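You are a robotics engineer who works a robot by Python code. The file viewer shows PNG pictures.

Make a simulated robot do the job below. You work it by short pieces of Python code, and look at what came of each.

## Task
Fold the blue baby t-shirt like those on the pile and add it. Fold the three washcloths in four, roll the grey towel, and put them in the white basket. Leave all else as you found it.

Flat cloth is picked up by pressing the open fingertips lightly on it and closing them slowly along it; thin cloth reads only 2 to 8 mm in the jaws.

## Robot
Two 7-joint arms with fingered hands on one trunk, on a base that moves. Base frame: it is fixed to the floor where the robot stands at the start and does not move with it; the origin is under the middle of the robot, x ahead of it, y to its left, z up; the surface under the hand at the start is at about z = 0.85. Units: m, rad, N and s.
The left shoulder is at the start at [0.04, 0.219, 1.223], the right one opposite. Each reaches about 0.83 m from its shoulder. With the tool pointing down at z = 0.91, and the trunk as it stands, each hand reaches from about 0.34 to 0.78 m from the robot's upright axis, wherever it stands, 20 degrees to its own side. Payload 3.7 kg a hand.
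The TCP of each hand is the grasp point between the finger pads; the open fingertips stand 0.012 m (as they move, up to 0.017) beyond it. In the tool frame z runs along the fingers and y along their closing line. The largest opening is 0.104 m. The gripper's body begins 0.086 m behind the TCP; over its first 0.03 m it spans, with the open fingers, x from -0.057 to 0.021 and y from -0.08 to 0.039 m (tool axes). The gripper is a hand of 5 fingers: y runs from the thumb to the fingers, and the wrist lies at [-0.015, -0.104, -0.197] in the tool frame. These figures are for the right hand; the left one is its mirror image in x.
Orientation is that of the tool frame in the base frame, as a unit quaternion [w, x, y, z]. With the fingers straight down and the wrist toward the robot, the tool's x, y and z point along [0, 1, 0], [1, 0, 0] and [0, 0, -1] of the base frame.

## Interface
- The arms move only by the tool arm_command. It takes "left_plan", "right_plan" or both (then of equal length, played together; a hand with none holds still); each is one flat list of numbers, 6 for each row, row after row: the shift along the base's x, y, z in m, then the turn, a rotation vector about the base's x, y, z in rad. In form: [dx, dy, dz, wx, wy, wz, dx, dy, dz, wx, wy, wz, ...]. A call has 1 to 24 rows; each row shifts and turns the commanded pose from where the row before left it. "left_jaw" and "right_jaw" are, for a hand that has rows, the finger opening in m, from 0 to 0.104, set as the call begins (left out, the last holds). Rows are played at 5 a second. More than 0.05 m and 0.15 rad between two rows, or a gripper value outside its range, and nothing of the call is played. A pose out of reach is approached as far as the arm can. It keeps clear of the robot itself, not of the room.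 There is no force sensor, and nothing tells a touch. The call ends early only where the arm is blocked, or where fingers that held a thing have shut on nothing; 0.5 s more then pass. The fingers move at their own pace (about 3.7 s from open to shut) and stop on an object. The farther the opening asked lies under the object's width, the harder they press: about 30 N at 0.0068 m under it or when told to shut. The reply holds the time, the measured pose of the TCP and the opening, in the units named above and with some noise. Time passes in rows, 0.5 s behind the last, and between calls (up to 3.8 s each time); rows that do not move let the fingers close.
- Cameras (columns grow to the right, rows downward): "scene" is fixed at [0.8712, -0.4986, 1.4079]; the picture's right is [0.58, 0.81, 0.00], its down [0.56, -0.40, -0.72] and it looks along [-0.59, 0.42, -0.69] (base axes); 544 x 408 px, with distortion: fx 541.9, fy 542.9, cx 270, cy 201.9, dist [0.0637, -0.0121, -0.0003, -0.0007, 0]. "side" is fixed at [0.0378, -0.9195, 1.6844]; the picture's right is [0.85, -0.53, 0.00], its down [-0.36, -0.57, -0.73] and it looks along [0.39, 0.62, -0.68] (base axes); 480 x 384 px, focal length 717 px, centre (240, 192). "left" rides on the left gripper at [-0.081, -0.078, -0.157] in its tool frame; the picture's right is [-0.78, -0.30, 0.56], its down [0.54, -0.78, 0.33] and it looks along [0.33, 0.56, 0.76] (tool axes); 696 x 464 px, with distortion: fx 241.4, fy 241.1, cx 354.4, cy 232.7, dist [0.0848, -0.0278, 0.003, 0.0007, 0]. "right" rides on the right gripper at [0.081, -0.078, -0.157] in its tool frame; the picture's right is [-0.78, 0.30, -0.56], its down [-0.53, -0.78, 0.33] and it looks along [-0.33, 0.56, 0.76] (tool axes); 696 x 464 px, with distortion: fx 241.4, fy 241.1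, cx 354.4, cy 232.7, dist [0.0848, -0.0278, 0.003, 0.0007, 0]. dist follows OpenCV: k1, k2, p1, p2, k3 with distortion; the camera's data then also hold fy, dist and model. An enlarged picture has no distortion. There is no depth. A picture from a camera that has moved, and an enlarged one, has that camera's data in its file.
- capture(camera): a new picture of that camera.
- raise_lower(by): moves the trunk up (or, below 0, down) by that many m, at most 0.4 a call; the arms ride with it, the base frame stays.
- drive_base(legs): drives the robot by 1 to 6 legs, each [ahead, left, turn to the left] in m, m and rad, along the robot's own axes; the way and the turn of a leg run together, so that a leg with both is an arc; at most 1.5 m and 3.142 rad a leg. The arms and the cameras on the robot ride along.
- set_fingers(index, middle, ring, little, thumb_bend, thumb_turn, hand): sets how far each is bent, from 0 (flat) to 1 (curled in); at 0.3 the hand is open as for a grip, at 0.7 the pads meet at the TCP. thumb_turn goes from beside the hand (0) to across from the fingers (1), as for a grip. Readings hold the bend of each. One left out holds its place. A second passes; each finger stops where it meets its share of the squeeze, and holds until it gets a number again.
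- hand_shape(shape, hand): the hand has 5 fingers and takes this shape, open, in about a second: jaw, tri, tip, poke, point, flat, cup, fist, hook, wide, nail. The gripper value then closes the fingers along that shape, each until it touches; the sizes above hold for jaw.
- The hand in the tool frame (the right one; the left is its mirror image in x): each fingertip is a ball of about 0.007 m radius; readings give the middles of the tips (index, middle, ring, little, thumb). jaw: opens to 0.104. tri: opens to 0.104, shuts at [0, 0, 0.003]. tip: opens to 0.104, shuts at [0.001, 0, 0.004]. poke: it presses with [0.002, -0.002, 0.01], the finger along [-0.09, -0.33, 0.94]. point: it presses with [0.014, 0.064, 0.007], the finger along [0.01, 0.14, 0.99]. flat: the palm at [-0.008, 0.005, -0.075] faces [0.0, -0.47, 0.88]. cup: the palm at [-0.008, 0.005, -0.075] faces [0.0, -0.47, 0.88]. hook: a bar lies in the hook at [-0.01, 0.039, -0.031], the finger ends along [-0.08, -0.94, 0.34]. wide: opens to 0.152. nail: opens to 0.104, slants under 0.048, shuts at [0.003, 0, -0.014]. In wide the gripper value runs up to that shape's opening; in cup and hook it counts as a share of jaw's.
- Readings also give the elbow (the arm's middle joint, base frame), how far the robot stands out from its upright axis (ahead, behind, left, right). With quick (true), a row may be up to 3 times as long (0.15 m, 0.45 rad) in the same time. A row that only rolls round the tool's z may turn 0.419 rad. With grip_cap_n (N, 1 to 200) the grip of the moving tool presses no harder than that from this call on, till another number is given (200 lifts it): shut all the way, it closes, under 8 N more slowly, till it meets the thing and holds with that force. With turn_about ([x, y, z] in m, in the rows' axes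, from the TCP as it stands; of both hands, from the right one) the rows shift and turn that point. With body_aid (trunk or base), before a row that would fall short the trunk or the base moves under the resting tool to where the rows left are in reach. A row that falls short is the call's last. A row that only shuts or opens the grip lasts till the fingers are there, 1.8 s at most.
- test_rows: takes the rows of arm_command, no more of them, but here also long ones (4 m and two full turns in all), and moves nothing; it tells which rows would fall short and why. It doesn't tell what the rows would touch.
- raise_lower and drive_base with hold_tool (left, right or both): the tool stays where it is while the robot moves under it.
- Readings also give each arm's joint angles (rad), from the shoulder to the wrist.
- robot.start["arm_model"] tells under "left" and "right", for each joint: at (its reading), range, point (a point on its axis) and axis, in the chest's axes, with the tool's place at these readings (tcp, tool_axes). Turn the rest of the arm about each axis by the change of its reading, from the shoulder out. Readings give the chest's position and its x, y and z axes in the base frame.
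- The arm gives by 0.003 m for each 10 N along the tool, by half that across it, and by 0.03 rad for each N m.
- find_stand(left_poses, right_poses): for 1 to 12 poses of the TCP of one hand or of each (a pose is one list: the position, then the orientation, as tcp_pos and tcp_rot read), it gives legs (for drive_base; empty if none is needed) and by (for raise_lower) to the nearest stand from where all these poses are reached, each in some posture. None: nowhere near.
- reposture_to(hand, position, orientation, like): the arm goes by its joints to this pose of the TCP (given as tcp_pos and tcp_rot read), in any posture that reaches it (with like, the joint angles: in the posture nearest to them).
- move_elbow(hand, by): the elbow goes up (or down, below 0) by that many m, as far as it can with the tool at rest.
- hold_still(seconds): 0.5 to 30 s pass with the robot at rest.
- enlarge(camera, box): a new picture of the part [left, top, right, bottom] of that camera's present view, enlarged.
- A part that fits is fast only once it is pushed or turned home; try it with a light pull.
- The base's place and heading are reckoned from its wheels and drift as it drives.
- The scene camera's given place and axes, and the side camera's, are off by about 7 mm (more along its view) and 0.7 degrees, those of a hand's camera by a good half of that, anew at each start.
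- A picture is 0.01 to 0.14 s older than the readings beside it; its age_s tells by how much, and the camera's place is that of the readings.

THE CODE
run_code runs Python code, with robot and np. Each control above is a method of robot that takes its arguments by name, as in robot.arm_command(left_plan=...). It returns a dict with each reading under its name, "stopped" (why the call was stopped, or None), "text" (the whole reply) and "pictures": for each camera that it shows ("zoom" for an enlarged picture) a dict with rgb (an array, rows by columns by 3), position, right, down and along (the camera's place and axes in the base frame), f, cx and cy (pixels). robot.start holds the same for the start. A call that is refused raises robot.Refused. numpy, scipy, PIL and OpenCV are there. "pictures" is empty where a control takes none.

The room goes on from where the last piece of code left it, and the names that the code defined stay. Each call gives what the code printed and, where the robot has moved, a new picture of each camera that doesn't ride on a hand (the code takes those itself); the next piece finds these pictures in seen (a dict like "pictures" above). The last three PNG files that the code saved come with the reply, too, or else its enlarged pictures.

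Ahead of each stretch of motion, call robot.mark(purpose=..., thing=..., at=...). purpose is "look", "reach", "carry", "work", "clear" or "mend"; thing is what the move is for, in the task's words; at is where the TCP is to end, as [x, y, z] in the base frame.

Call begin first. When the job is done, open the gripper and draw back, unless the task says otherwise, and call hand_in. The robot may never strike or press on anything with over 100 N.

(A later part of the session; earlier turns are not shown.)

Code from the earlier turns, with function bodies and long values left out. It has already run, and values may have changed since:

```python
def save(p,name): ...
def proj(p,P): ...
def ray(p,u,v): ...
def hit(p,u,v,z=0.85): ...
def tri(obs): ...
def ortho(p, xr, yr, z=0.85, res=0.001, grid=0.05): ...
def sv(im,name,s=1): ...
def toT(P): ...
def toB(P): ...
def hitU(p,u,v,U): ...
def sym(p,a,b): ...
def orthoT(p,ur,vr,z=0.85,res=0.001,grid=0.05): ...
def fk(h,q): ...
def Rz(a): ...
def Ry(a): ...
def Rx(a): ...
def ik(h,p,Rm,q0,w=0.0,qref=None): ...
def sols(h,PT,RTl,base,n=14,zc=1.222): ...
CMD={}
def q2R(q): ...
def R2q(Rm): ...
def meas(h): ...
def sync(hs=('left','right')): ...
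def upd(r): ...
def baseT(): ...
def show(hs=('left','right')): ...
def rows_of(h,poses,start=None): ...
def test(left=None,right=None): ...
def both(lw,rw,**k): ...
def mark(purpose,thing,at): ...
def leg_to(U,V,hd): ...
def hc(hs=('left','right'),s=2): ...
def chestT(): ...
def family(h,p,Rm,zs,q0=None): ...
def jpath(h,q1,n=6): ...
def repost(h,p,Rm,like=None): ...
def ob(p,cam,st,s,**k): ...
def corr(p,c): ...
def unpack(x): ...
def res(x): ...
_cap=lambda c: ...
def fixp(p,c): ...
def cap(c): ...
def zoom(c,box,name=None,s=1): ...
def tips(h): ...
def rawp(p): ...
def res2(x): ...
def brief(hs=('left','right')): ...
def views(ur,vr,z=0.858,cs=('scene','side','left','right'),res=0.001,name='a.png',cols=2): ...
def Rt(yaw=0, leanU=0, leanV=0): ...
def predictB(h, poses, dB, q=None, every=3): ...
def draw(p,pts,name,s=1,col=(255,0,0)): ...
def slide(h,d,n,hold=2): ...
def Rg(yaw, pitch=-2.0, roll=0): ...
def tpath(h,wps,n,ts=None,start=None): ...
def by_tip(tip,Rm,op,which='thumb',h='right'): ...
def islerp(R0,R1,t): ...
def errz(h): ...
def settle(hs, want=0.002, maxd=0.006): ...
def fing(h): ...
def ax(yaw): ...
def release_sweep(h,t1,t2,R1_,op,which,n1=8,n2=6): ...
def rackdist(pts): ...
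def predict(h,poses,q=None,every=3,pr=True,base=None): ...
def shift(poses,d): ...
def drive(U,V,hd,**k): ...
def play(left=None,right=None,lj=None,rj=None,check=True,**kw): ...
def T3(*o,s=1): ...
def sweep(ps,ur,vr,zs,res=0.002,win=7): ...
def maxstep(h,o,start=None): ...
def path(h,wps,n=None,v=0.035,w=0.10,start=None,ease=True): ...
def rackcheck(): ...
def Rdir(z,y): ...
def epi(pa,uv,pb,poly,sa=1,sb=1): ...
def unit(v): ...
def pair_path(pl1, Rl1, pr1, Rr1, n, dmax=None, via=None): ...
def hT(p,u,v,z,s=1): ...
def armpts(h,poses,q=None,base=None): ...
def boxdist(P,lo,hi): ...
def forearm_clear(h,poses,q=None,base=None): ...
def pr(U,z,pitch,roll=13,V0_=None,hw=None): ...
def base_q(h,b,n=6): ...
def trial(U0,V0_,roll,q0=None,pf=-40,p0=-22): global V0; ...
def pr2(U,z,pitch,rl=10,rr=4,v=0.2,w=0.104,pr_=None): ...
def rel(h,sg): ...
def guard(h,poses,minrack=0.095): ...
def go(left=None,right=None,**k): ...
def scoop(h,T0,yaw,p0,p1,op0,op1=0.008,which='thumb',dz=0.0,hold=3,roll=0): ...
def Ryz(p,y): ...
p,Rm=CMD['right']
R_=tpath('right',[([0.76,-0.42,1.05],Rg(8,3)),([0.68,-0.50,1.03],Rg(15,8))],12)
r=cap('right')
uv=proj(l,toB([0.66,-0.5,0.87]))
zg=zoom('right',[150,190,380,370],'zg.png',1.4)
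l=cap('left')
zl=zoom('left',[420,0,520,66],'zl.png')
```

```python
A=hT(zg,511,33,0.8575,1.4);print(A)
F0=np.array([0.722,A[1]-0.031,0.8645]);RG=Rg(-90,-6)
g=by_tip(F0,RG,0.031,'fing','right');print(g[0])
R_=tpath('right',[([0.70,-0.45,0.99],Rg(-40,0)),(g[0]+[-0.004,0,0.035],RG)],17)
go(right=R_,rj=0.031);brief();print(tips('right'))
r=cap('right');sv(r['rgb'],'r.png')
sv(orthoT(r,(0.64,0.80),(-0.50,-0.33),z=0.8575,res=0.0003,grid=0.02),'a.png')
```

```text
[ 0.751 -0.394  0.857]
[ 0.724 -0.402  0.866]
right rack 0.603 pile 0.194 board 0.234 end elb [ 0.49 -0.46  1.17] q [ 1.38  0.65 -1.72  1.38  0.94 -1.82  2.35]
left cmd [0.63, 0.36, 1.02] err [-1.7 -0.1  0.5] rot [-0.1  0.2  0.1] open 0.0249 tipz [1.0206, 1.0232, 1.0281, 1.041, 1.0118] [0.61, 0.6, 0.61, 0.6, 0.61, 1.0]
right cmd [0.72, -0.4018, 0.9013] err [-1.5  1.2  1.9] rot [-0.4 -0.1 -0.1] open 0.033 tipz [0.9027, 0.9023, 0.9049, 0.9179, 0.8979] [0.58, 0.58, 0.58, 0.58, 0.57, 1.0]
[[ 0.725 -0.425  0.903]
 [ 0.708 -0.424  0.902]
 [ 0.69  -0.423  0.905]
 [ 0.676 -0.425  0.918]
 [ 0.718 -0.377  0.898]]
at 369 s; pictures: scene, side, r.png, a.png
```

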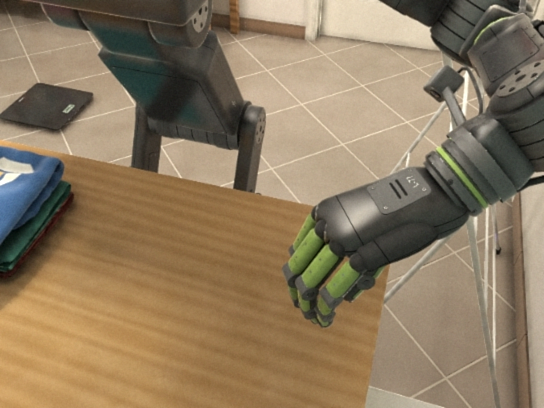

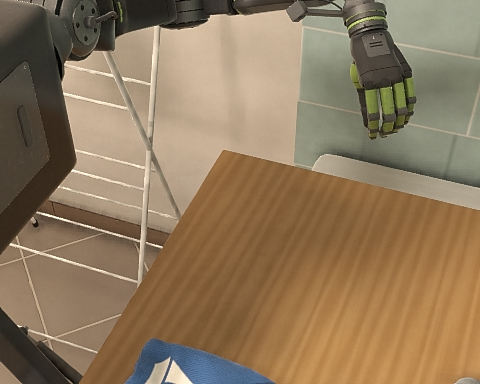

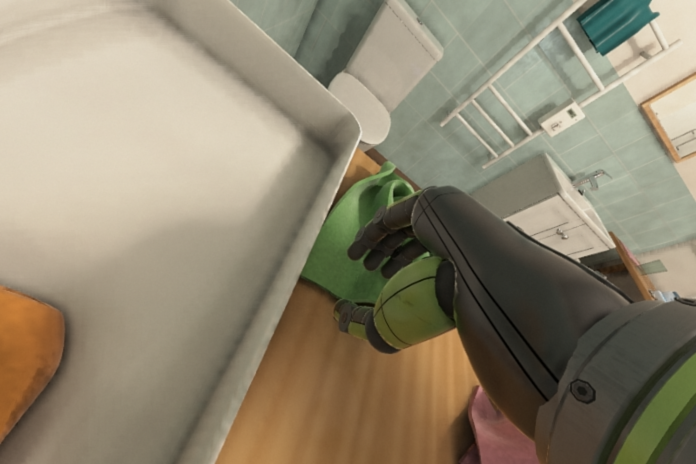

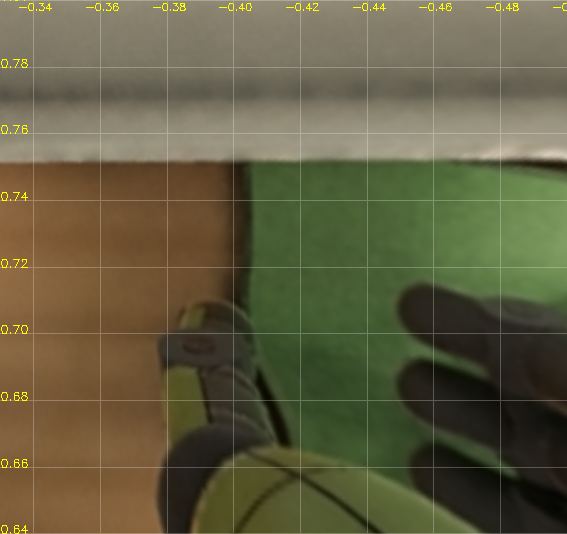

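```python
z=zoom('right',[290,215,440,335])
draw(z,list(tips('right'))+[[0.73,-0.404,0.8575],[0.73,-0.394,0.8575]],'z.png',1.3)
```

```text
at 369 s; pictures: z.png
```

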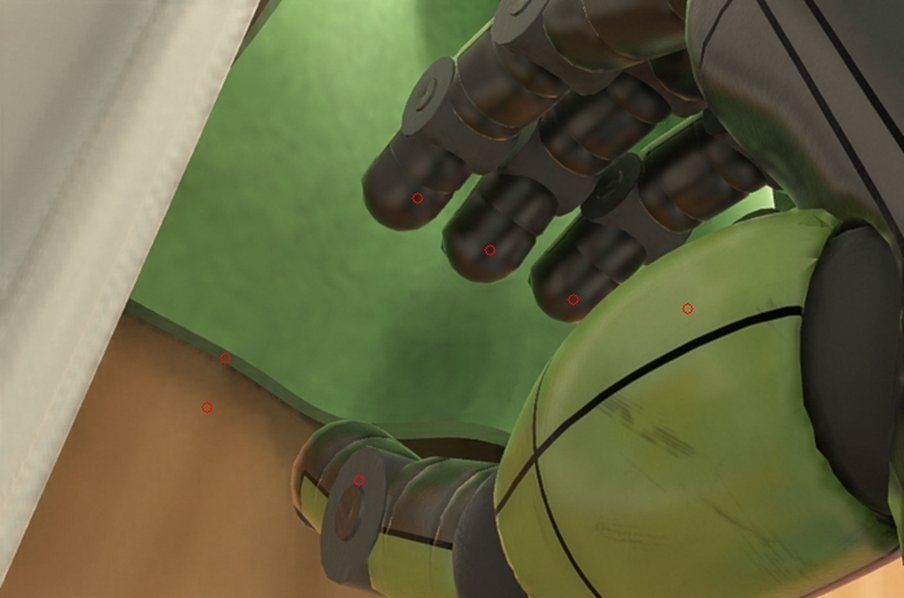

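```python
F0=np.array([0.722,-0.436,0.8645]);g=by_tip(F0,RG,0.031,'fing','right')
go(right=path('right',[g],n=6));brief()
e=errz('right');print(e)
z=zoom('right',[290,215,440,335],'z.png',1.3)
```

```text
right rack 0.602 pile 0.174 board 0.199 end elb [ 0.49 -0.45  1.16] q [ 1.34  0.63 -1.77  1.31  0.93 -1.72  2.35]
left cmd [0.63, 0.36, 1.02] err [-2.1 -0.   0.6] rot [-0.1  0.2  0.1] open 0.0249 tipz [1.0207, 1.0233, 1.0282, 1.0411, 1.0119] [0.61, 0.6, 0.61, 0.6, 0.61, 1.0]
right cmd [0.724, -0.413, 0.8663] err [-0.9  1.6  5.1] rot [-0.1 -0.3 -0. ] open 0.0333 tipz [0.8708, 0.8703, 0.8729, 0.8858, 0.8668] [0.58, 0.58, 0.58, 0.58, 0.56, 1.0]
0.005095804155628825
at 371 s; pictures: scene, side, z.png
```

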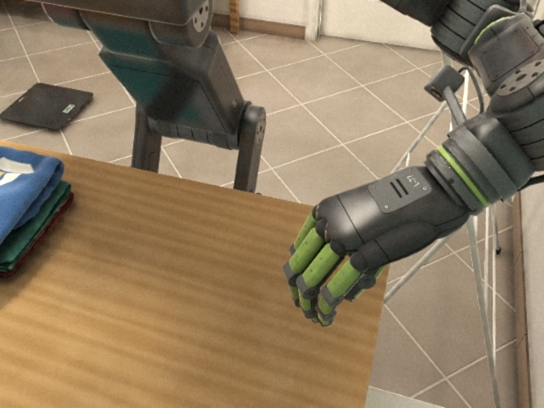

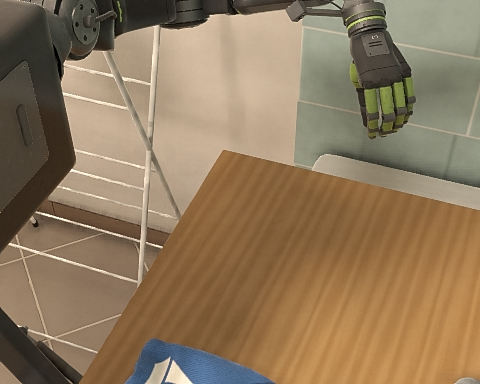

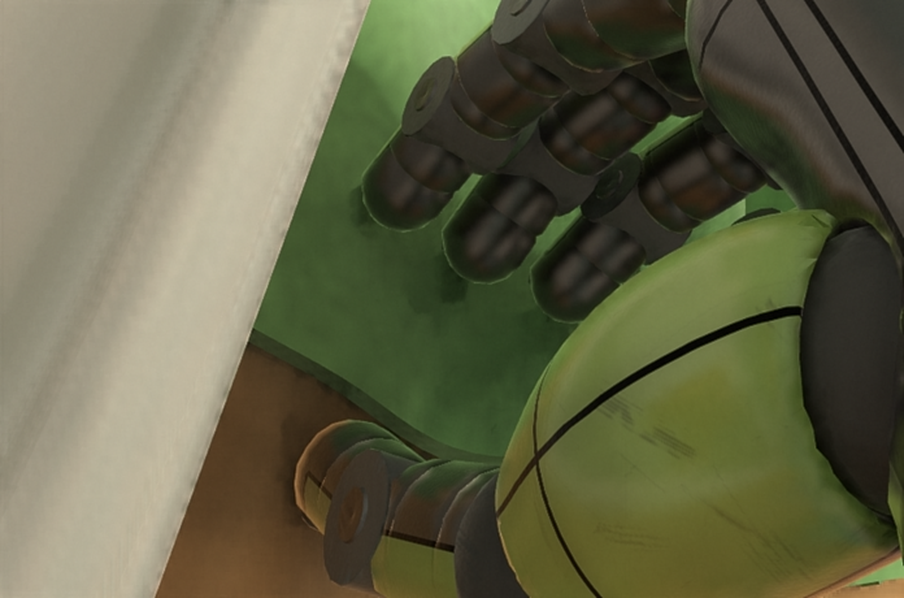

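```python
F0=np.array([0.722,-0.436,0.8665])
R_=[by_tip(F0,Rg(-90,p),op,'fing','right') for op,p in [(0.027,-4.5),(0.0215,-5),(0.016,-5.5),(0.013,-6),(0.013,-6)]]
mark('work','green washcloth',R_[-1][0])
play(right=R_,rj=0.013);brief();print(tips('right'))
z=zoom('right',[290,215,440,335],'z.png',1.3)
```

```text
left cmd [0.63, 0.36, 1.02] err [-1.5 -0.2  0.8] rot [-0.1  0.2  0.1] open 0.0249 tipz [1.0209, 1.0235, 1.0284, 1.0413, 1.0121] [0.61, 0.6, 0.61, 0.6, 0.61, 1.0]
right cmd [0.724, -0.4219, 0.8692] err [-1.3  0.7  2.5] rot [-0.2 -0.1 -0. ] open 0.006 tipz [0.8693, 0.8693, 0.8723, 0.8844, 0.8711] [0.7, 0.7, 0.71, 0.7, 0.68, 1.0]
[[ 0.728 -0.428  0.869]
 [ 0.713 -0.431  0.869]
 [ 0.695 -0.426  0.872]
 [ 0.68  -0.428  0.884]
 [ 0.723 -0.417  0.871]]
at 372 s; pictures: scene, side, z.png
```

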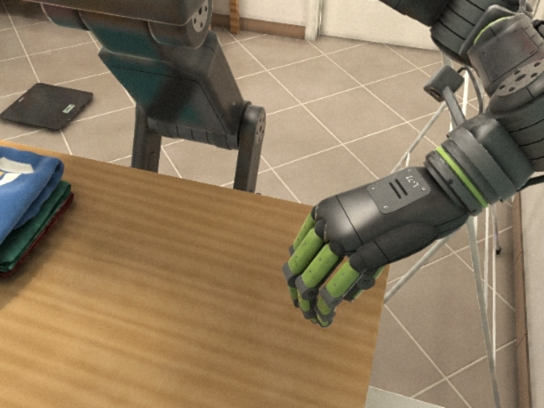

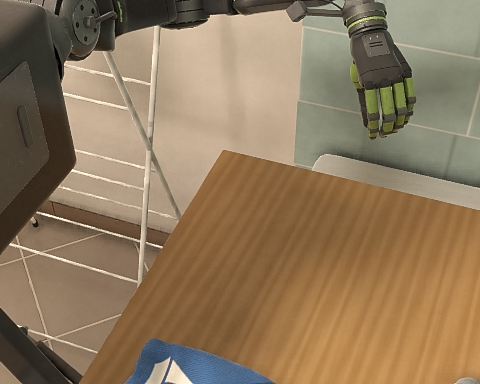

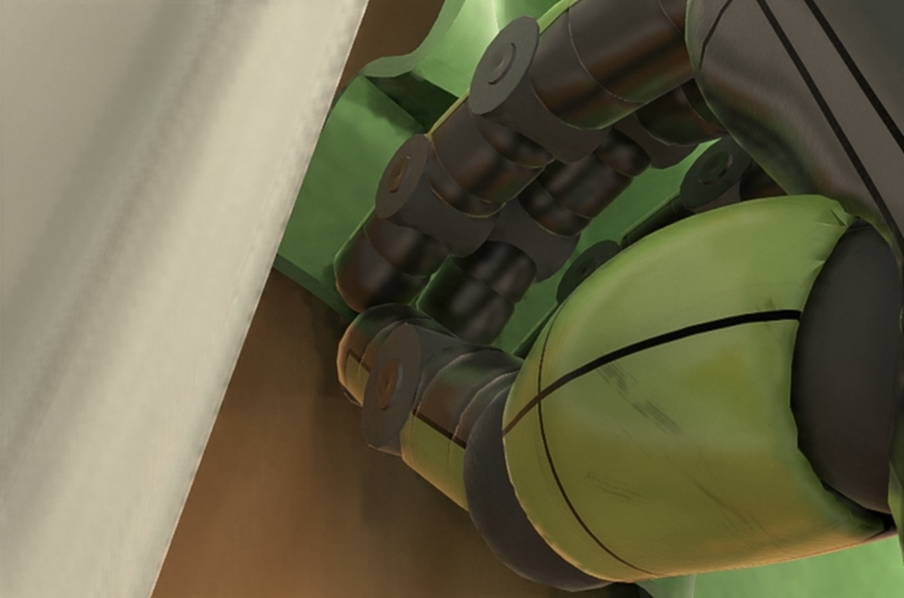

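```python
RG=Rg(-90,0)
R_=tpath('right',[([0.724,-0.424,0.878],Rg(-90,-4)),([0.724,-0.43,0.892],RG)],7)
mark('mend','green washcloth',R_[-1][0])
play(right=R_,rj=0.038);brief();print(tips('right'))
z=zoom('right',[270,170,480,340],'z.png',1.3)
r=cap('right');sv(orthoT(r,(0.64,0.80),(-0.52,-0.35),z=0.86,res=0.0003,grid=0.02),'a.png')
```

```text
left cmd [0.63, 0.36, 1.02] err [-1.6 -0.5  0.9] rot [-0.1  0.2  0.1] open 0.0249 tipz [1.021, 1.0236, 1.0285, 1.0414, 1.0122] [0.61, 0.6, 0.61, 0.6, 0.61, 1.0]
right cmd [0.724, -0.43, 0.892] err [-1.2  0.3  2.2] rot [ 0.1 -0.1  0.1] open 0.036 tipz [0.8903, 0.8897, 0.8937, 0.9058, 0.8916] [0.55, 0.55, 0.55, 0.55, 0.56, 1.0]
[[ 0.729 -0.456  0.89 ]
 [ 0.713 -0.456  0.89 ]
 [ 0.696 -0.457  0.894]
 [ 0.681 -0.458  0.906]
 [ 0.723 -0.403  0.892]]
at 374 s; pictures: scene, side, z.png, a.png
```

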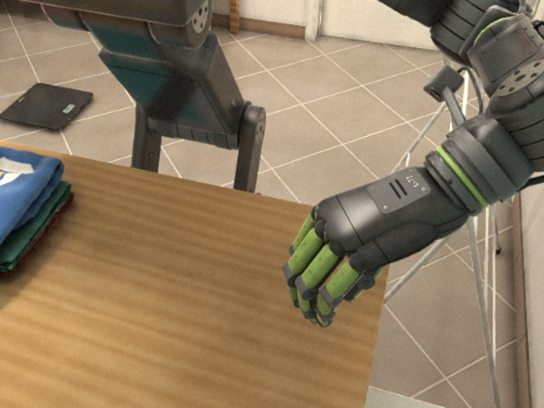

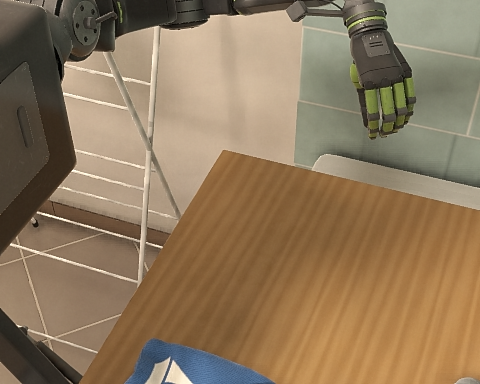

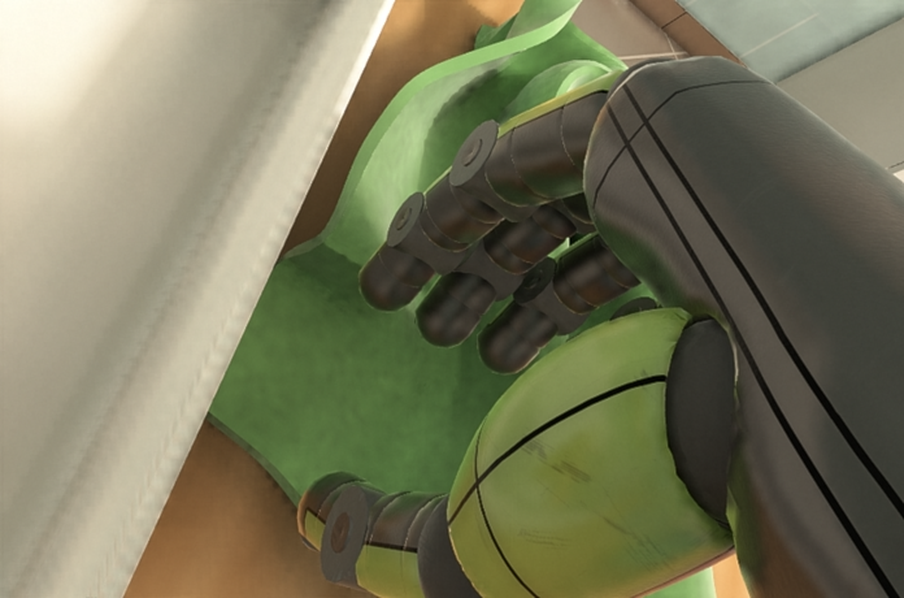

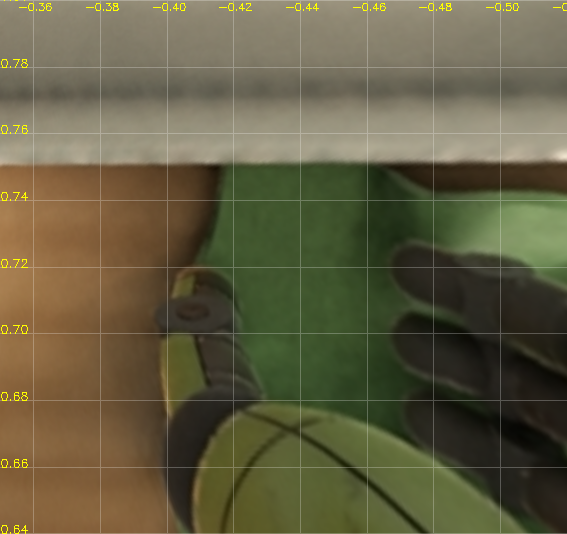

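```python
zl0=zl
zl=zoom('left',[420,0,520,66],'zl.png')
draw(zl,list(tips('right')),'zl.png',1.3)
for uv in [(88,322),(150,283),(200,240),(335,138),(400,92)]:
    print(uv,hT(zl0,*uv,0.855).round(3))
for uv in [(210,150),(232,112),(258,100),(290,108)]:
    epi(zl0,uv,zg,[(511,33),(410,105),(350,140),(297,193),(245,275),(200,390),(166,484)],1,1.4)
```

```text
(88, 322) [ 0.755 -0.41   0.855]
(150, 283) [ 0.727 -0.404  0.855]
(200, 240) [ 0.707 -0.409  0.855]
(335, 138) [ 0.655 -0.409  0.855]
(400, 92) [ 0.631 -0.407  0.855]
[ 0.687 -0.394  0.884] 0.0
[ 0.676 -0.393  0.89 ] 0.0
[ 0.667 -0.392  0.888] 0.0001
[ 0.659 -0.392  0.879] 0.0
at 374 s; pictures: zl.png
```

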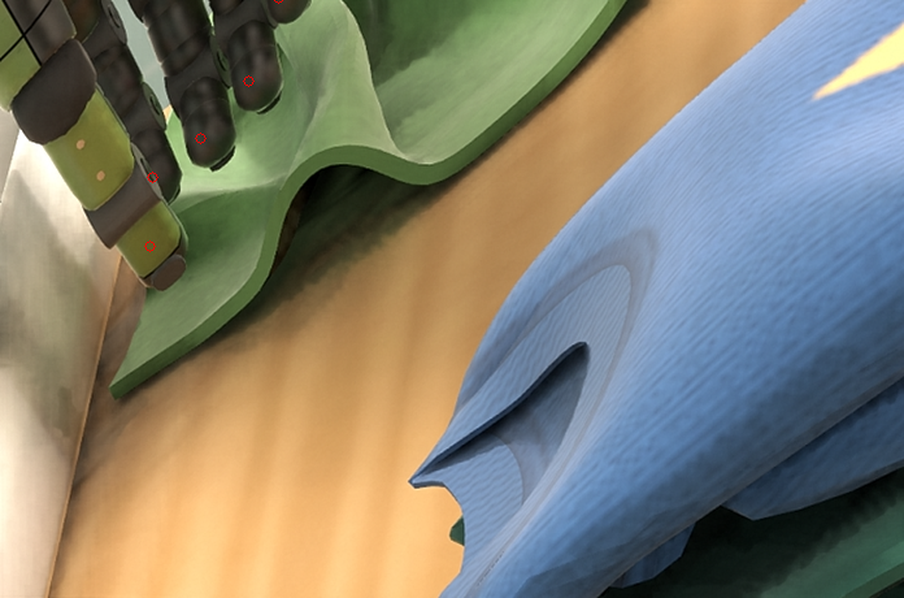

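```python
for yaw,pit,roll in [(-90,-28,0),(-75,-28,0),(-70,-32,0),(-80,-28,-10)]:
    RG=Rg(yaw,pit,roll);g=by_tip([0.673,-0.419,0.8705],RG,0.04,'thumb','right');g1=(g[0]-0.036*ax(yaw),RG)
    R_=tpath('right',[(g1[0]+[0.01,-0.01,0.035],RG),g1,g],16)
    print(yaw,pit,roll,g[0].round(3));predict('right',R_,every=0);forearm_clear('right',R_);print(test(right=R_)[:150])
```

```text
-90 -28 0 [ 0.673 -0.442  0.886]
right rack 0.603 worst err 0.0000 lowest elbow over board 1.18 end elb [ 0.507 -0.434  1.19 ] q [ 1.49  0.55 -2.18  1.48  0.97 -1.9   2.63]
right forearm axis to pile 0.092 to board 0.158
every row is in reach
-75 -28 0 [ 0.679 -0.441  0.886]
right rack 0.603 worst err 0.0000 lowest elbow over board 1.17 end elb [ 0.484 -0.468  1.179] q [ 1.44  0.68 -2.1   1.66  0.66 -1.88  2.5 ]
right forearm axis to pile 0.089 to board 0.158
every row is in reach
-70 -32 0 [ 0.68  -0.439  0.888]
right rack 0.603 worst err 0.0000 lowest elbow over board 1.18 end elb [ 0.489 -0.462  1.184] q [ 1.47  0.66 -2.19  1.7   0.61 -1.88  2.53]
right forearm axis to pile 0.078 to board 0.147
every row is in reach
-80 -28 -10 [ 0.677 -0.441  0.886]
right rack 0.603 worst err 0.0000 lowest elbow over board 1.18 end elb [ 0.509 -0.43   1.189] q [ 1.49  0.54 -2.18  1.44  0.95 -1.89  2.43]
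right forearm axis to pile 0.092 to board 0.158
every row is in reach
at 374 s; pictures: scene, side
```

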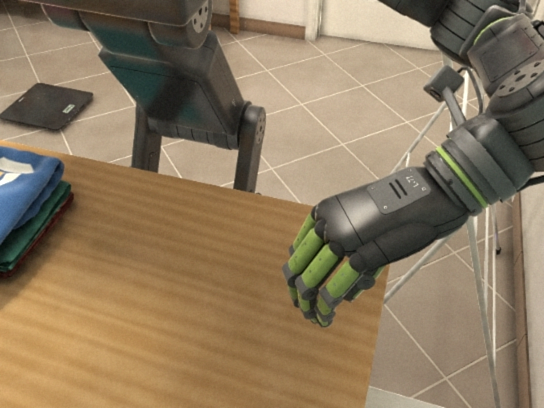

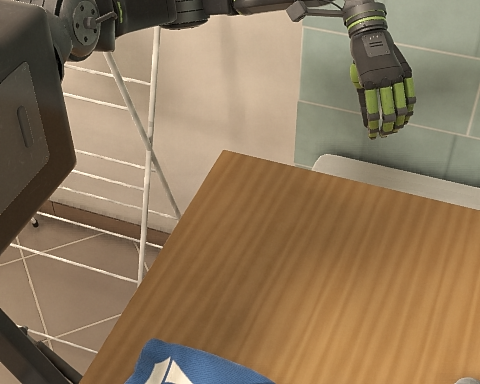

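```python
RG=Rg(-90,-29,0);g=by_tip([0.674,-0.383,0.871],RG,0.05,'thumb','right')
R_=tpath('right',[([0.705,-0.41,0.912],Rg(-90,-14)),(g[0]+[0.004,0,0.014],RG),g],12)
mark('reach','green washcloth',g[0]+[0,-0.036,0])
go(right=R_,rj=0.05);brief();print(tips('right'))
z=zoom('right',[270,190,480,360],'z.png',1.3)
zl=zoom('left',[420,0,520,66],'zl.png',1.3)
```

```text
right rack 0.603 pile 0.093 board 0.158 end elb [ 0.52 -0.41  1.19] q [ 1.48  0.48 -2.16  1.46  1.   -1.96  2.66]
left cmd [0.63, 0.36, 1.02] err [-1.5 -0.2  0.7] rot [-0.1  0.2  0.1] open 0.0249 tipz [1.0208, 1.0234, 1.0283, 1.0412, 1.012] [0.61, 0.6, 0.61, 0.6, 0.61, 1.0]
right cmd [0.674, -0.41, 0.8894] err [-0.9  0.6  1.7] rot [-0.2  0.1  0.1] open 0.0474 tipz [0.9032, 0.9027, 0.9067, 0.9177, 0.8723] [0.51, 0.51, 0.51, 0.51, 0.52, 1.0]
[[ 0.679 -0.439  0.903]
 [ 0.662 -0.439  0.903]
 [ 0.645 -0.438  0.907]
 [ 0.63  -0.433  0.918]
 [ 0.673 -0.383  0.872]]
at 377 s; pictures: scene, side, z.png, zl.png
```

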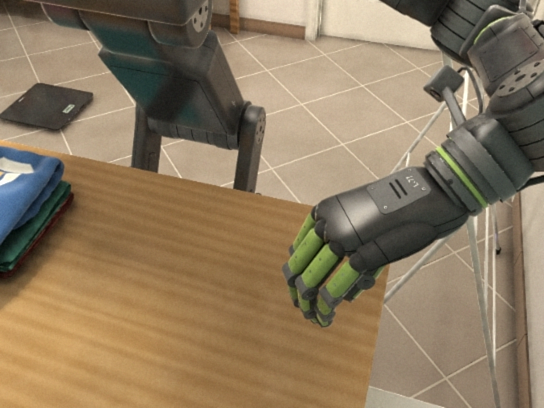

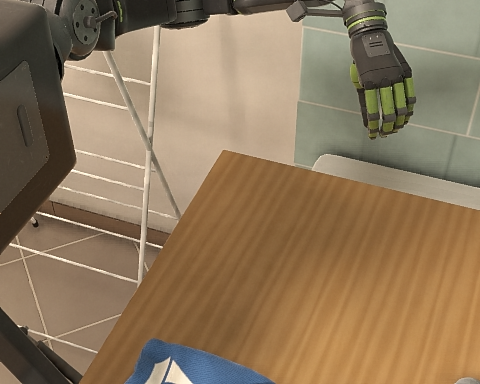

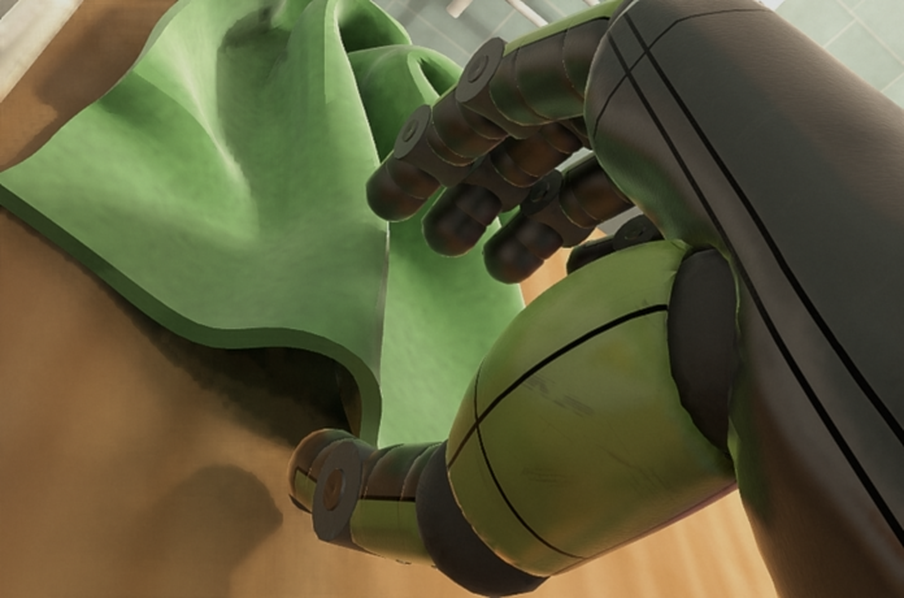

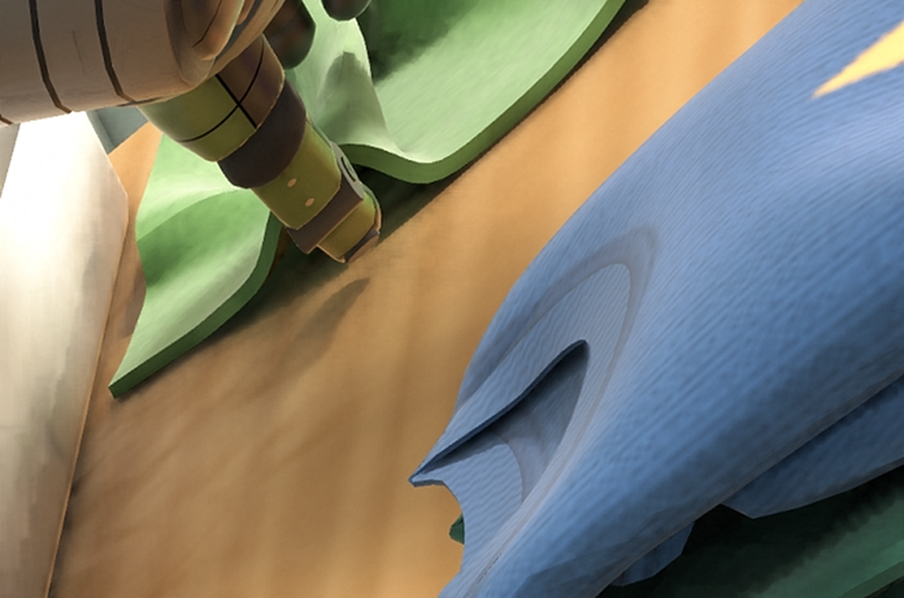

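```python
E=epi(zl,(365,148),z,[(200,325),(290,330),(345,350),(375,390),(378,440)],1.3,1.3)
E2=epi(zl,(268,225),z,[(100,265),(200,325),(290,330),(345,350)],1.3,1.3)
Tt=np.array([0.675,-0.420,0.868])
R_=tpath('right',[by_tip([0.675,-0.392,0.868],RG,0.05,'thumb','right'),by_tip(Tt,RG,0.05,'thumb','right')],7)
go(right=R_);brief()
z=zoom('right',[270,190,480,360],'z.png',1.3)
```

```text
[ 0.668 -0.416  0.871] 0.0
[ 0.696 -0.409  0.873] 0.0
right rack 0.602 pile 0.092 board 0.155 end elb [ 0.51 -0.43  1.19] q [ 1.48  0.55 -2.18  1.46  0.95 -1.91  2.62]
left cmd [0.63, 0.36, 1.02] err [-1.6 -0.4  0.9] rot [-0.1  0.2  0.1] open 0.0249 tipz [1.021, 1.0236, 1.0285, 1.0414, 1.0122] [0.61, 0.6, 0.61, 0.6, 0.61, 1.0]
right cmd [0.675, -0.447, 0.8864] err [-1.9  0.4  2.6] rot [-0.1  0.1 -0. ] open 0.0474 tipz [0.901, 0.9006, 0.9045, 0.9156, 0.8702] [0.51, 0.51, 0.51, 0.51, 0.52, 1.0]
at 379 s; pictures: scene, side, z.png
```

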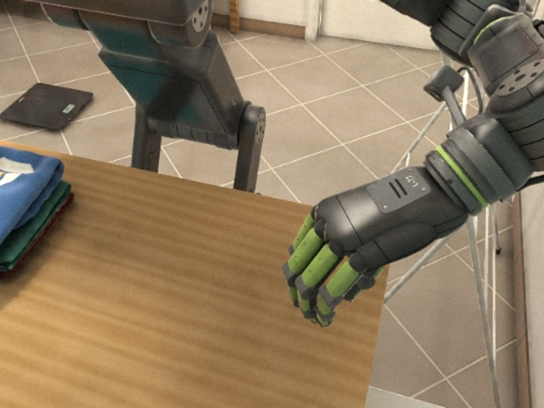

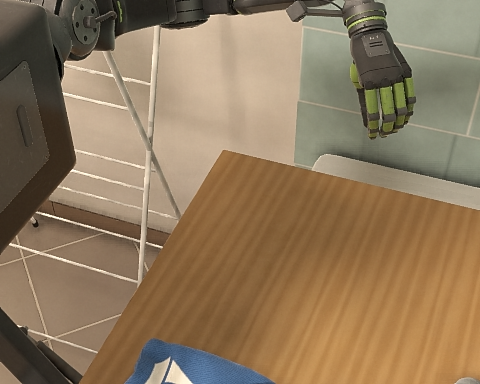

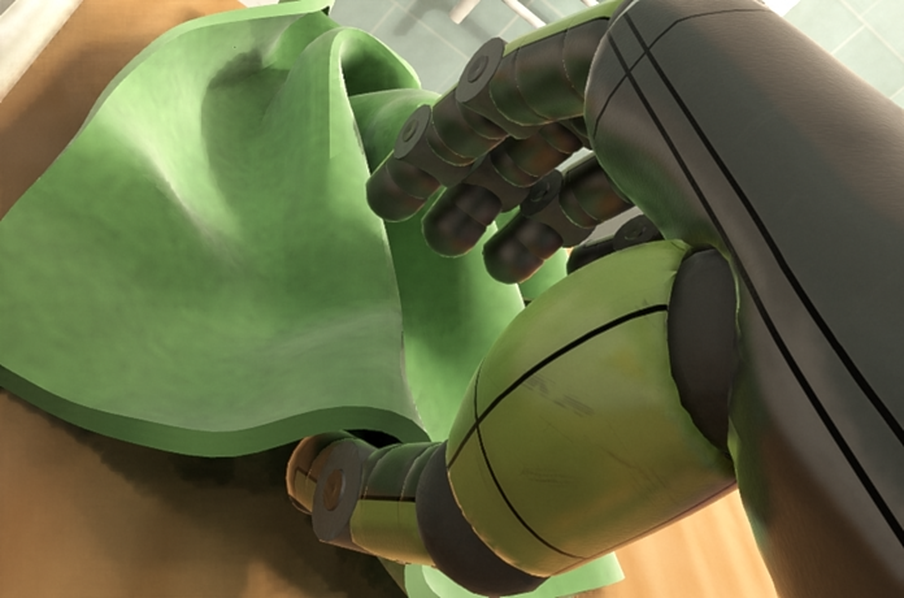

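```python
Tt=np.array([0.675,-0.440,0.8675])
go(right=path('right',[by_tip(Tt,RG,0.05,'thumb','right')],n=4));brief()
z=zoom('right',[270,190,480,360],'z.png',1.3)
```

```text
right rack 0.602 pile 0.109 board 0.155 end elb [ 0.5  -0.45  1.19] q [ 1.48  0.6  -2.18  1.46  0.92 -1.88  2.59]
left cmd [0.63, 0.36, 1.02] err [-1.6 -0.4  0.9] rot [-0.1  0.2  0.1] open 0.0249 tipz [1.021, 1.0236, 1.0285, 1.0414, 1.0122] [0.61, 0.6, 0.61, 0.6, 0.61, 1.0]
right cmd [0.675, -0.467, 0.8859] err [-1.3  0.9  2.6] rot [-0.1  0.   0. ] open 0.0474 tipz [0.9005, 0.9, 0.904, 0.915, 0.8697] [0.51, 0.51, 0.51, 0.51, 0.52, 1.0]
at 380 s; pictures: scene, side, z.png
```

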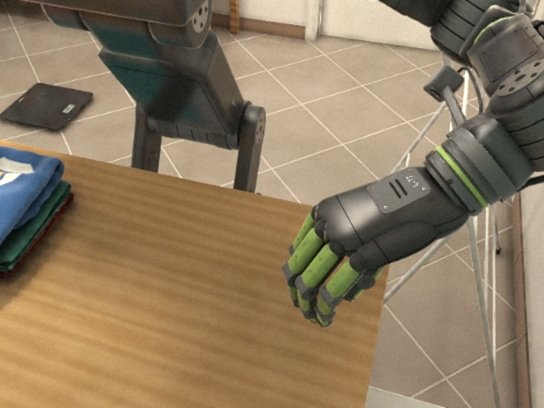

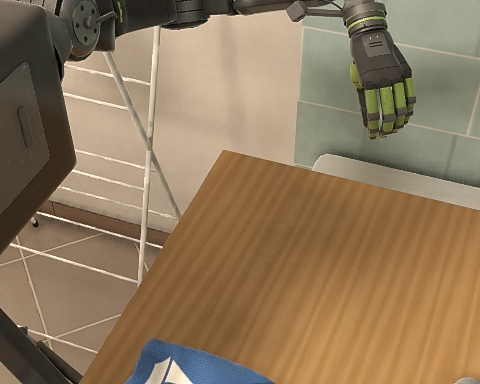

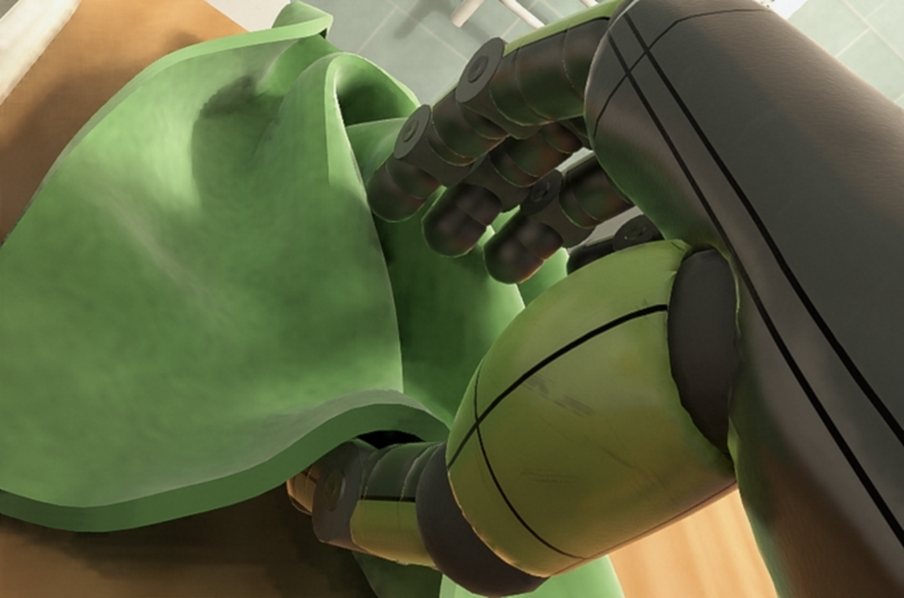

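```python
R_=[]
n=9
for i in range(1,n+1):
    s=i/n;R_.append(by_tip(Tt+np.array([0,-0.008,0.020])*min(1,1.3*s),RG,0.05-0.047*s,'thumb','right'))
R_+=[R_[-1]]*2
mark('work','green washcloth',R_[-1][0])
go(right=R_,rj=0);brief()
z=zoom('right',[270,190,480,360],'z.png',1.3)
R_=tpath('right',[([0.68,-0.452,0.93],Rg(-85,-22)),([0.69,-0.45,1.0],Rg(-65,-12))],9)
go(right=R_)
z=zoom('right',[230,190,480,400],'z2.png',1.3)
```

```text
right rack 0.603 pile 0.117 board 0.156 end elb [ 0.5  -0.44  1.2 ] q [ 1.51  0.58 -2.19  1.48  0.95 -1.91  2.61]
left cmd [0.63, 0.36, 1.02] err [-1.6 -0.3  0.8] rot [-0.1  0.2  0.1] open 0.0249 tipz [1.0209, 1.0235, 1.0284, 1.0413, 1.0121] [0.61, 0.6, 0.61, 0.6, 0.61, 1.0]
right cmd [0.675, -0.4544, 0.8945] err [-1.3  0.8  1.8] rot [-0.1  0.1 -0. ] open 0.0 tipz [0.8943, 0.8956, 0.8957, 0.9082, 0.889] [0.68, 0.71, 0.72, 0.72, 0.7, 1.0]
right rack 0.602 pile 0.122 board 0.170 end elb [ 0.43 -0.53  1.27] q [ 1.87  0.94 -2.13  1.88  0.9  -1.65  2.13]
at 385 s; pictures: scene, side, z.png, z2.png
```

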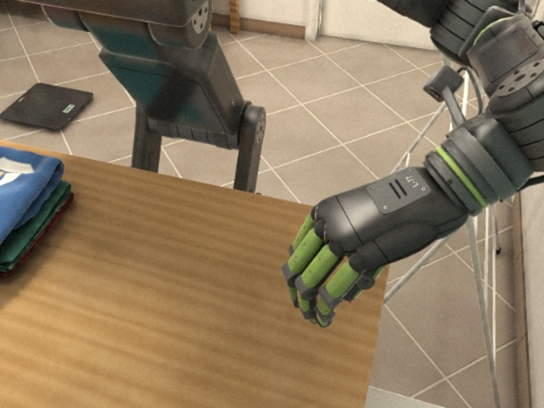

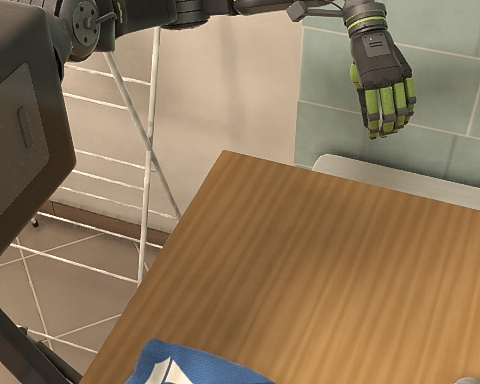

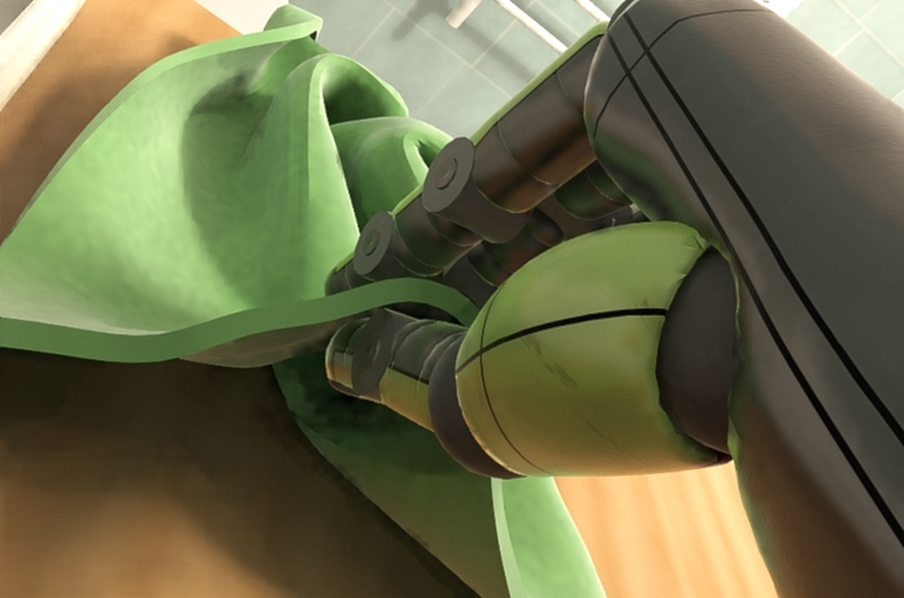

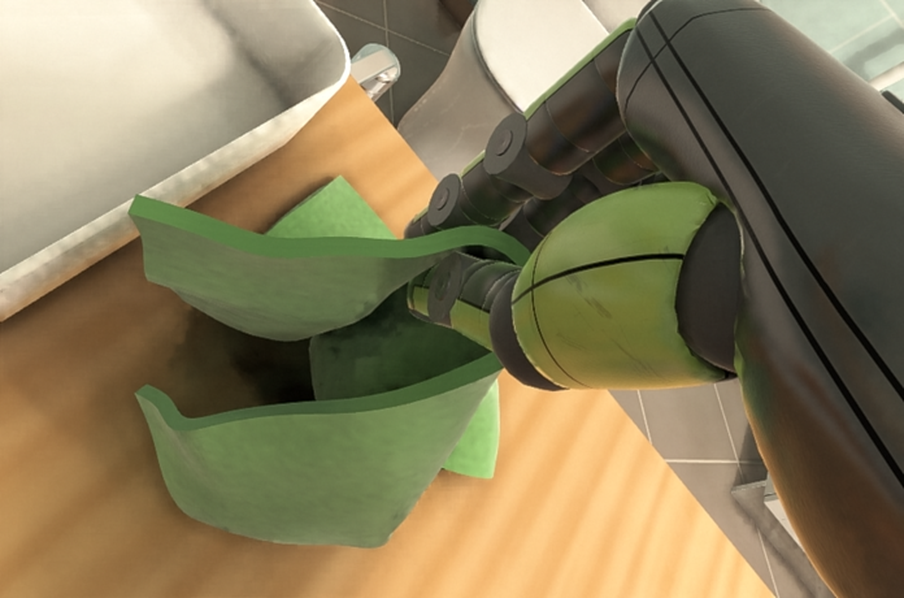

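```python
RL2=Rdir([0,-1,-0.6],[1,0,0])
R_=tpath('right',[([0.69,-0.44,1.13],Rg(-40,-10)),([0.69,-0.35,1.235],Rg(-15,-15)),([0.69,-0.12,1.24],Rg(0,-15)),([0.69,0.05,1.21],Rg(8,-10)),([0.68,0.085,1.15],Rg(10,-5,5))],34,ts=[1,2,3.3,4.4,5.2])
L=[CMD['left']]*16+tpath('left',[([0.67,0.30,1.09],RL2)],18)
mark('carry','green washcloth',R_[-1][0])
go(left=L,right=R_,lj=0.045);brief()
l=cap('left');r=cap('right');sv(np.vstack([l['rgb'],r['rgb']]),'lr.png')
```

```text
left rack 0.127 pile 0.549 board 0.275 end elb [0.28 0.45 1.12] q [ 0.3   1.23 -0.08  1.53  2.15 -1.06  0.2 ]
right rack 0.499 pile 0.289 board 0.333 end elb [ 0.52 -0.26  1.36] q [ 2.03 -0.02 -1.72  1.5   1.32 -1.23  1.48]
left cmd [0.67, 0.3, 1.09] err [-1.5  0.2  1.1] rot [-0.3  0.2  0.1] open 0.0438 tipz [1.0942, 1.0789, 1.0672, 1.0615, 1.0899] [0.53, 0.53, 0.53, 0.53, 0.54, 1.0]
right cmd [0.68, 0.085, 1.15] err [-1.3  1.   0.8] rot [ 0.  -0.2  0.2] open 0.0 tipz [1.1479, 1.1478, 1.1477, 1.1593, 1.1469] [0.69, 0.71, 0.72, 0.72, 0.7, 1.0]
at 396 s; pictures: scene, side, lr.png
```

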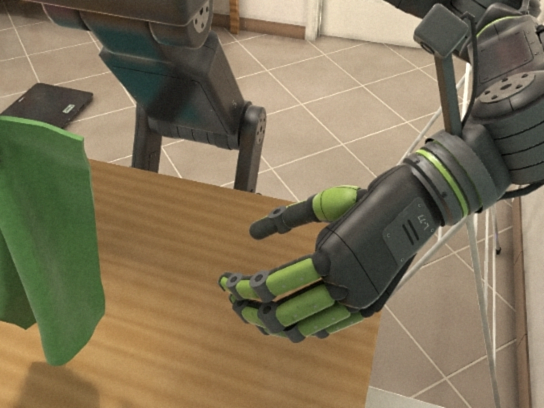

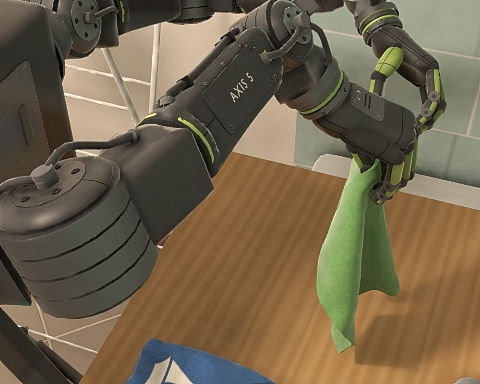

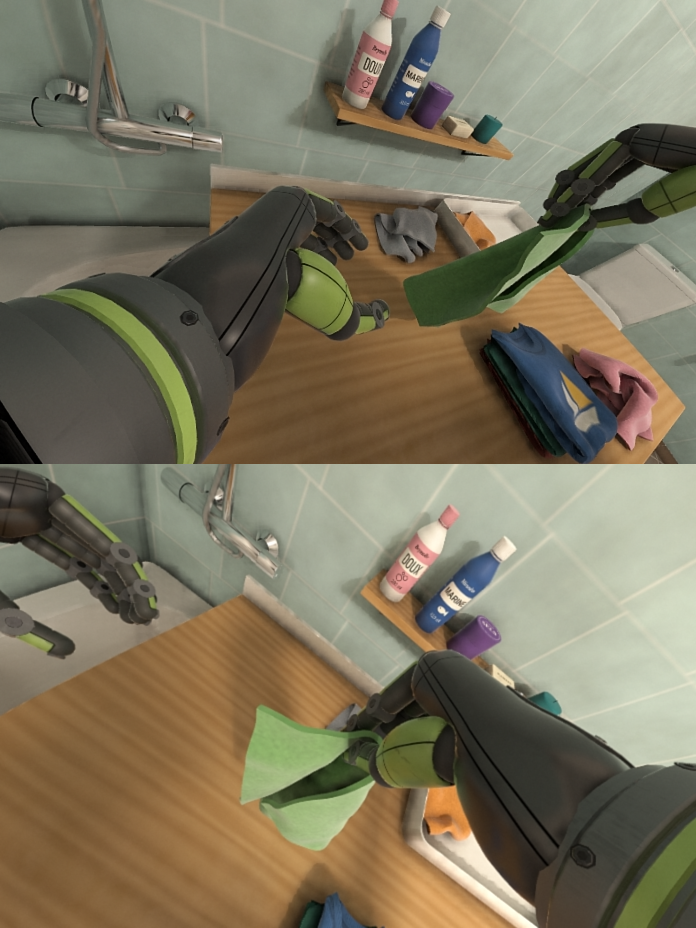

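```python
go(right=slide('right',[0,0,-0.04],6,0));upd(robot.hold_still(seconds=2))
zs=zoom('scene',[0,100,220,400],'zs.png',1.5)
zl=zoom('left',[380,170,640,370],'zl.png',1)
zr=zoom('right',[200,210,440,420],'zr.png',1)
```

```text
right rack 0.509 pile 0.373 board 0.442 end elb [ 0.53 -0.26  1.32] q [ 1.89 -0.   -1.68  1.55  1.16 -1.27  1.52]
at 402 s; pictures: scene, side, zs.png, zl.png, zr.png
```

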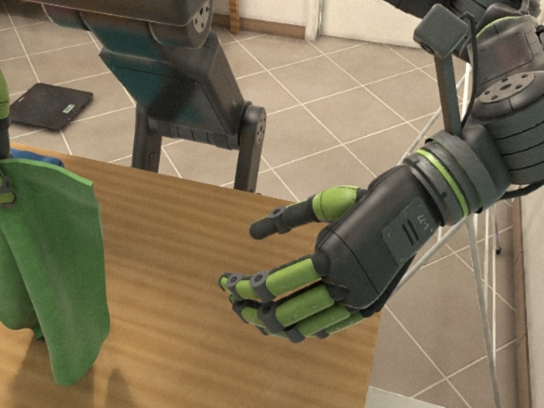

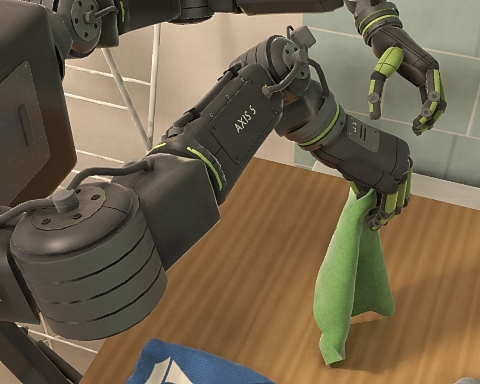

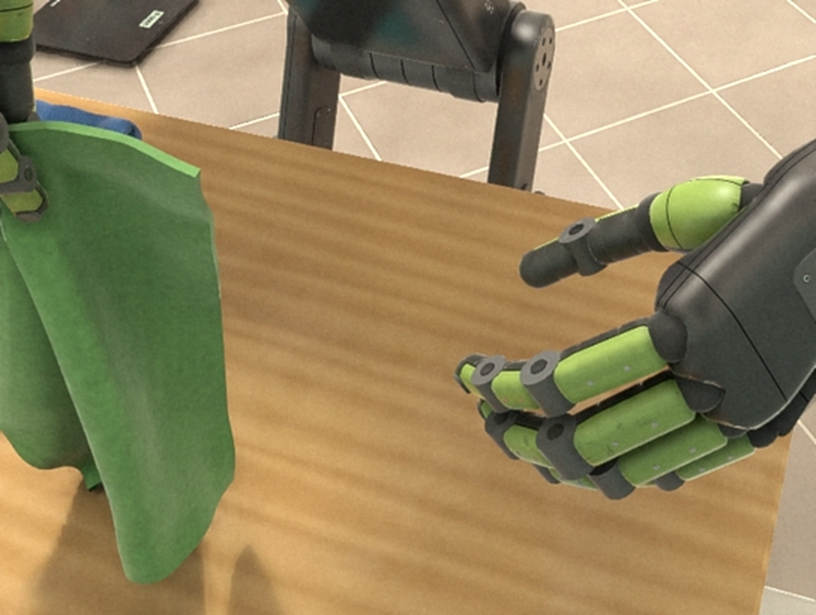

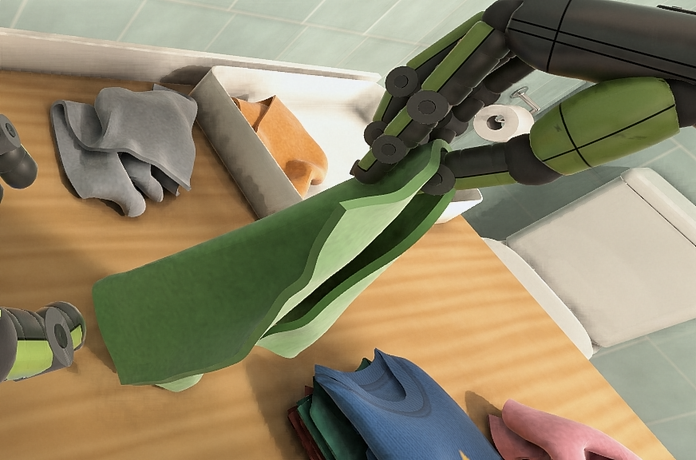

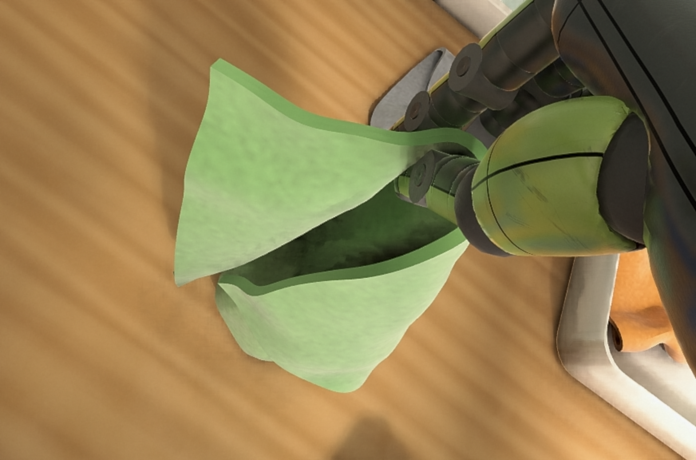

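```python
A=T3((zs,199/1.5,172/1.5),(zl,342,204),(zr,217,62))
A=T3((zs,199/1.5,172/1.5),(zl,342,204))
e1=epi(zs,(110,135),zl,[(342,204),(395,195),(420,165),(440,140)],1.5,1)
e2=epi(zs,(218,280),zl,[(342,204),(318,250),(300,285),(262,325),(245,355)],1.5,1)
Bc=T3((zr,220,278),(zl,258,340))
print(meas('right')[0])
```

```text
[0.656 0.159 1.12 ] [0.0003, 0.001, 0.0009]
[0.657 0.16  1.121] [0.0003, 0.0003]
[0.659 0.125 1.132] 0.0
[0.638 0.137 1.033] 0.0001
[0.636 0.108 1.002] [0.0015, 0.0015]
[0.679 0.086 1.111]
at 402 s; pictures: none, as the robot has not moved
```

```python
RL3=Rdir([-0.08,-0.79,-0.61],[1,-0.1,0])
G=A+0.020*unit(e1-A)+0.020*unit(e2-A);print(G)
L=tpath('left',[(G-0.05*RL3[:,2],RL3),(G,RL3)],13,ts=[1.5,2.5])
mark('reach','green washcloth',G)
go(left=L,lj=0.04);brief()
zs=zoom('scene',[0,100,220,400],'zs.png',1.2)
zl=zoom('left',[280,170,500,350],'zl.png',1)
zr=zoom('right',[200,190,440,400],'zr.png',1)
```

```text
[0.654 0.136 1.108]
left rack 0.133 pile 0.458 board 0.267 end elb [0.32 0.44 1.11] q [ 0.61  1.13 -0.39  1.97  1.69 -0.94  0.74]
left cmd [0.6537, 0.1359, 1.1079] err [-1.3 -0.8  1.1] rot [-0.1  0.1  0.2] open 0.0405 tipz [1.1115, 1.0979, 1.087, 1.0824, 1.107] [0.54, 0.55, 0.54, 0.54, 0.53, 1.0]
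right cmd [0.68, 0.085, 1.11] err [-0.9  0.7  1.4] rot [ 0.  -0.1  0.2] open 0.0 tipz [1.1085, 1.1084, 1.1083, 1.1199, 1.1075] [0.69, 0.71, 0.72, 0.72, 0.7, 1.0]
at 405 s; pictures: scene, side, zs.png, zl.png, zr.png
```

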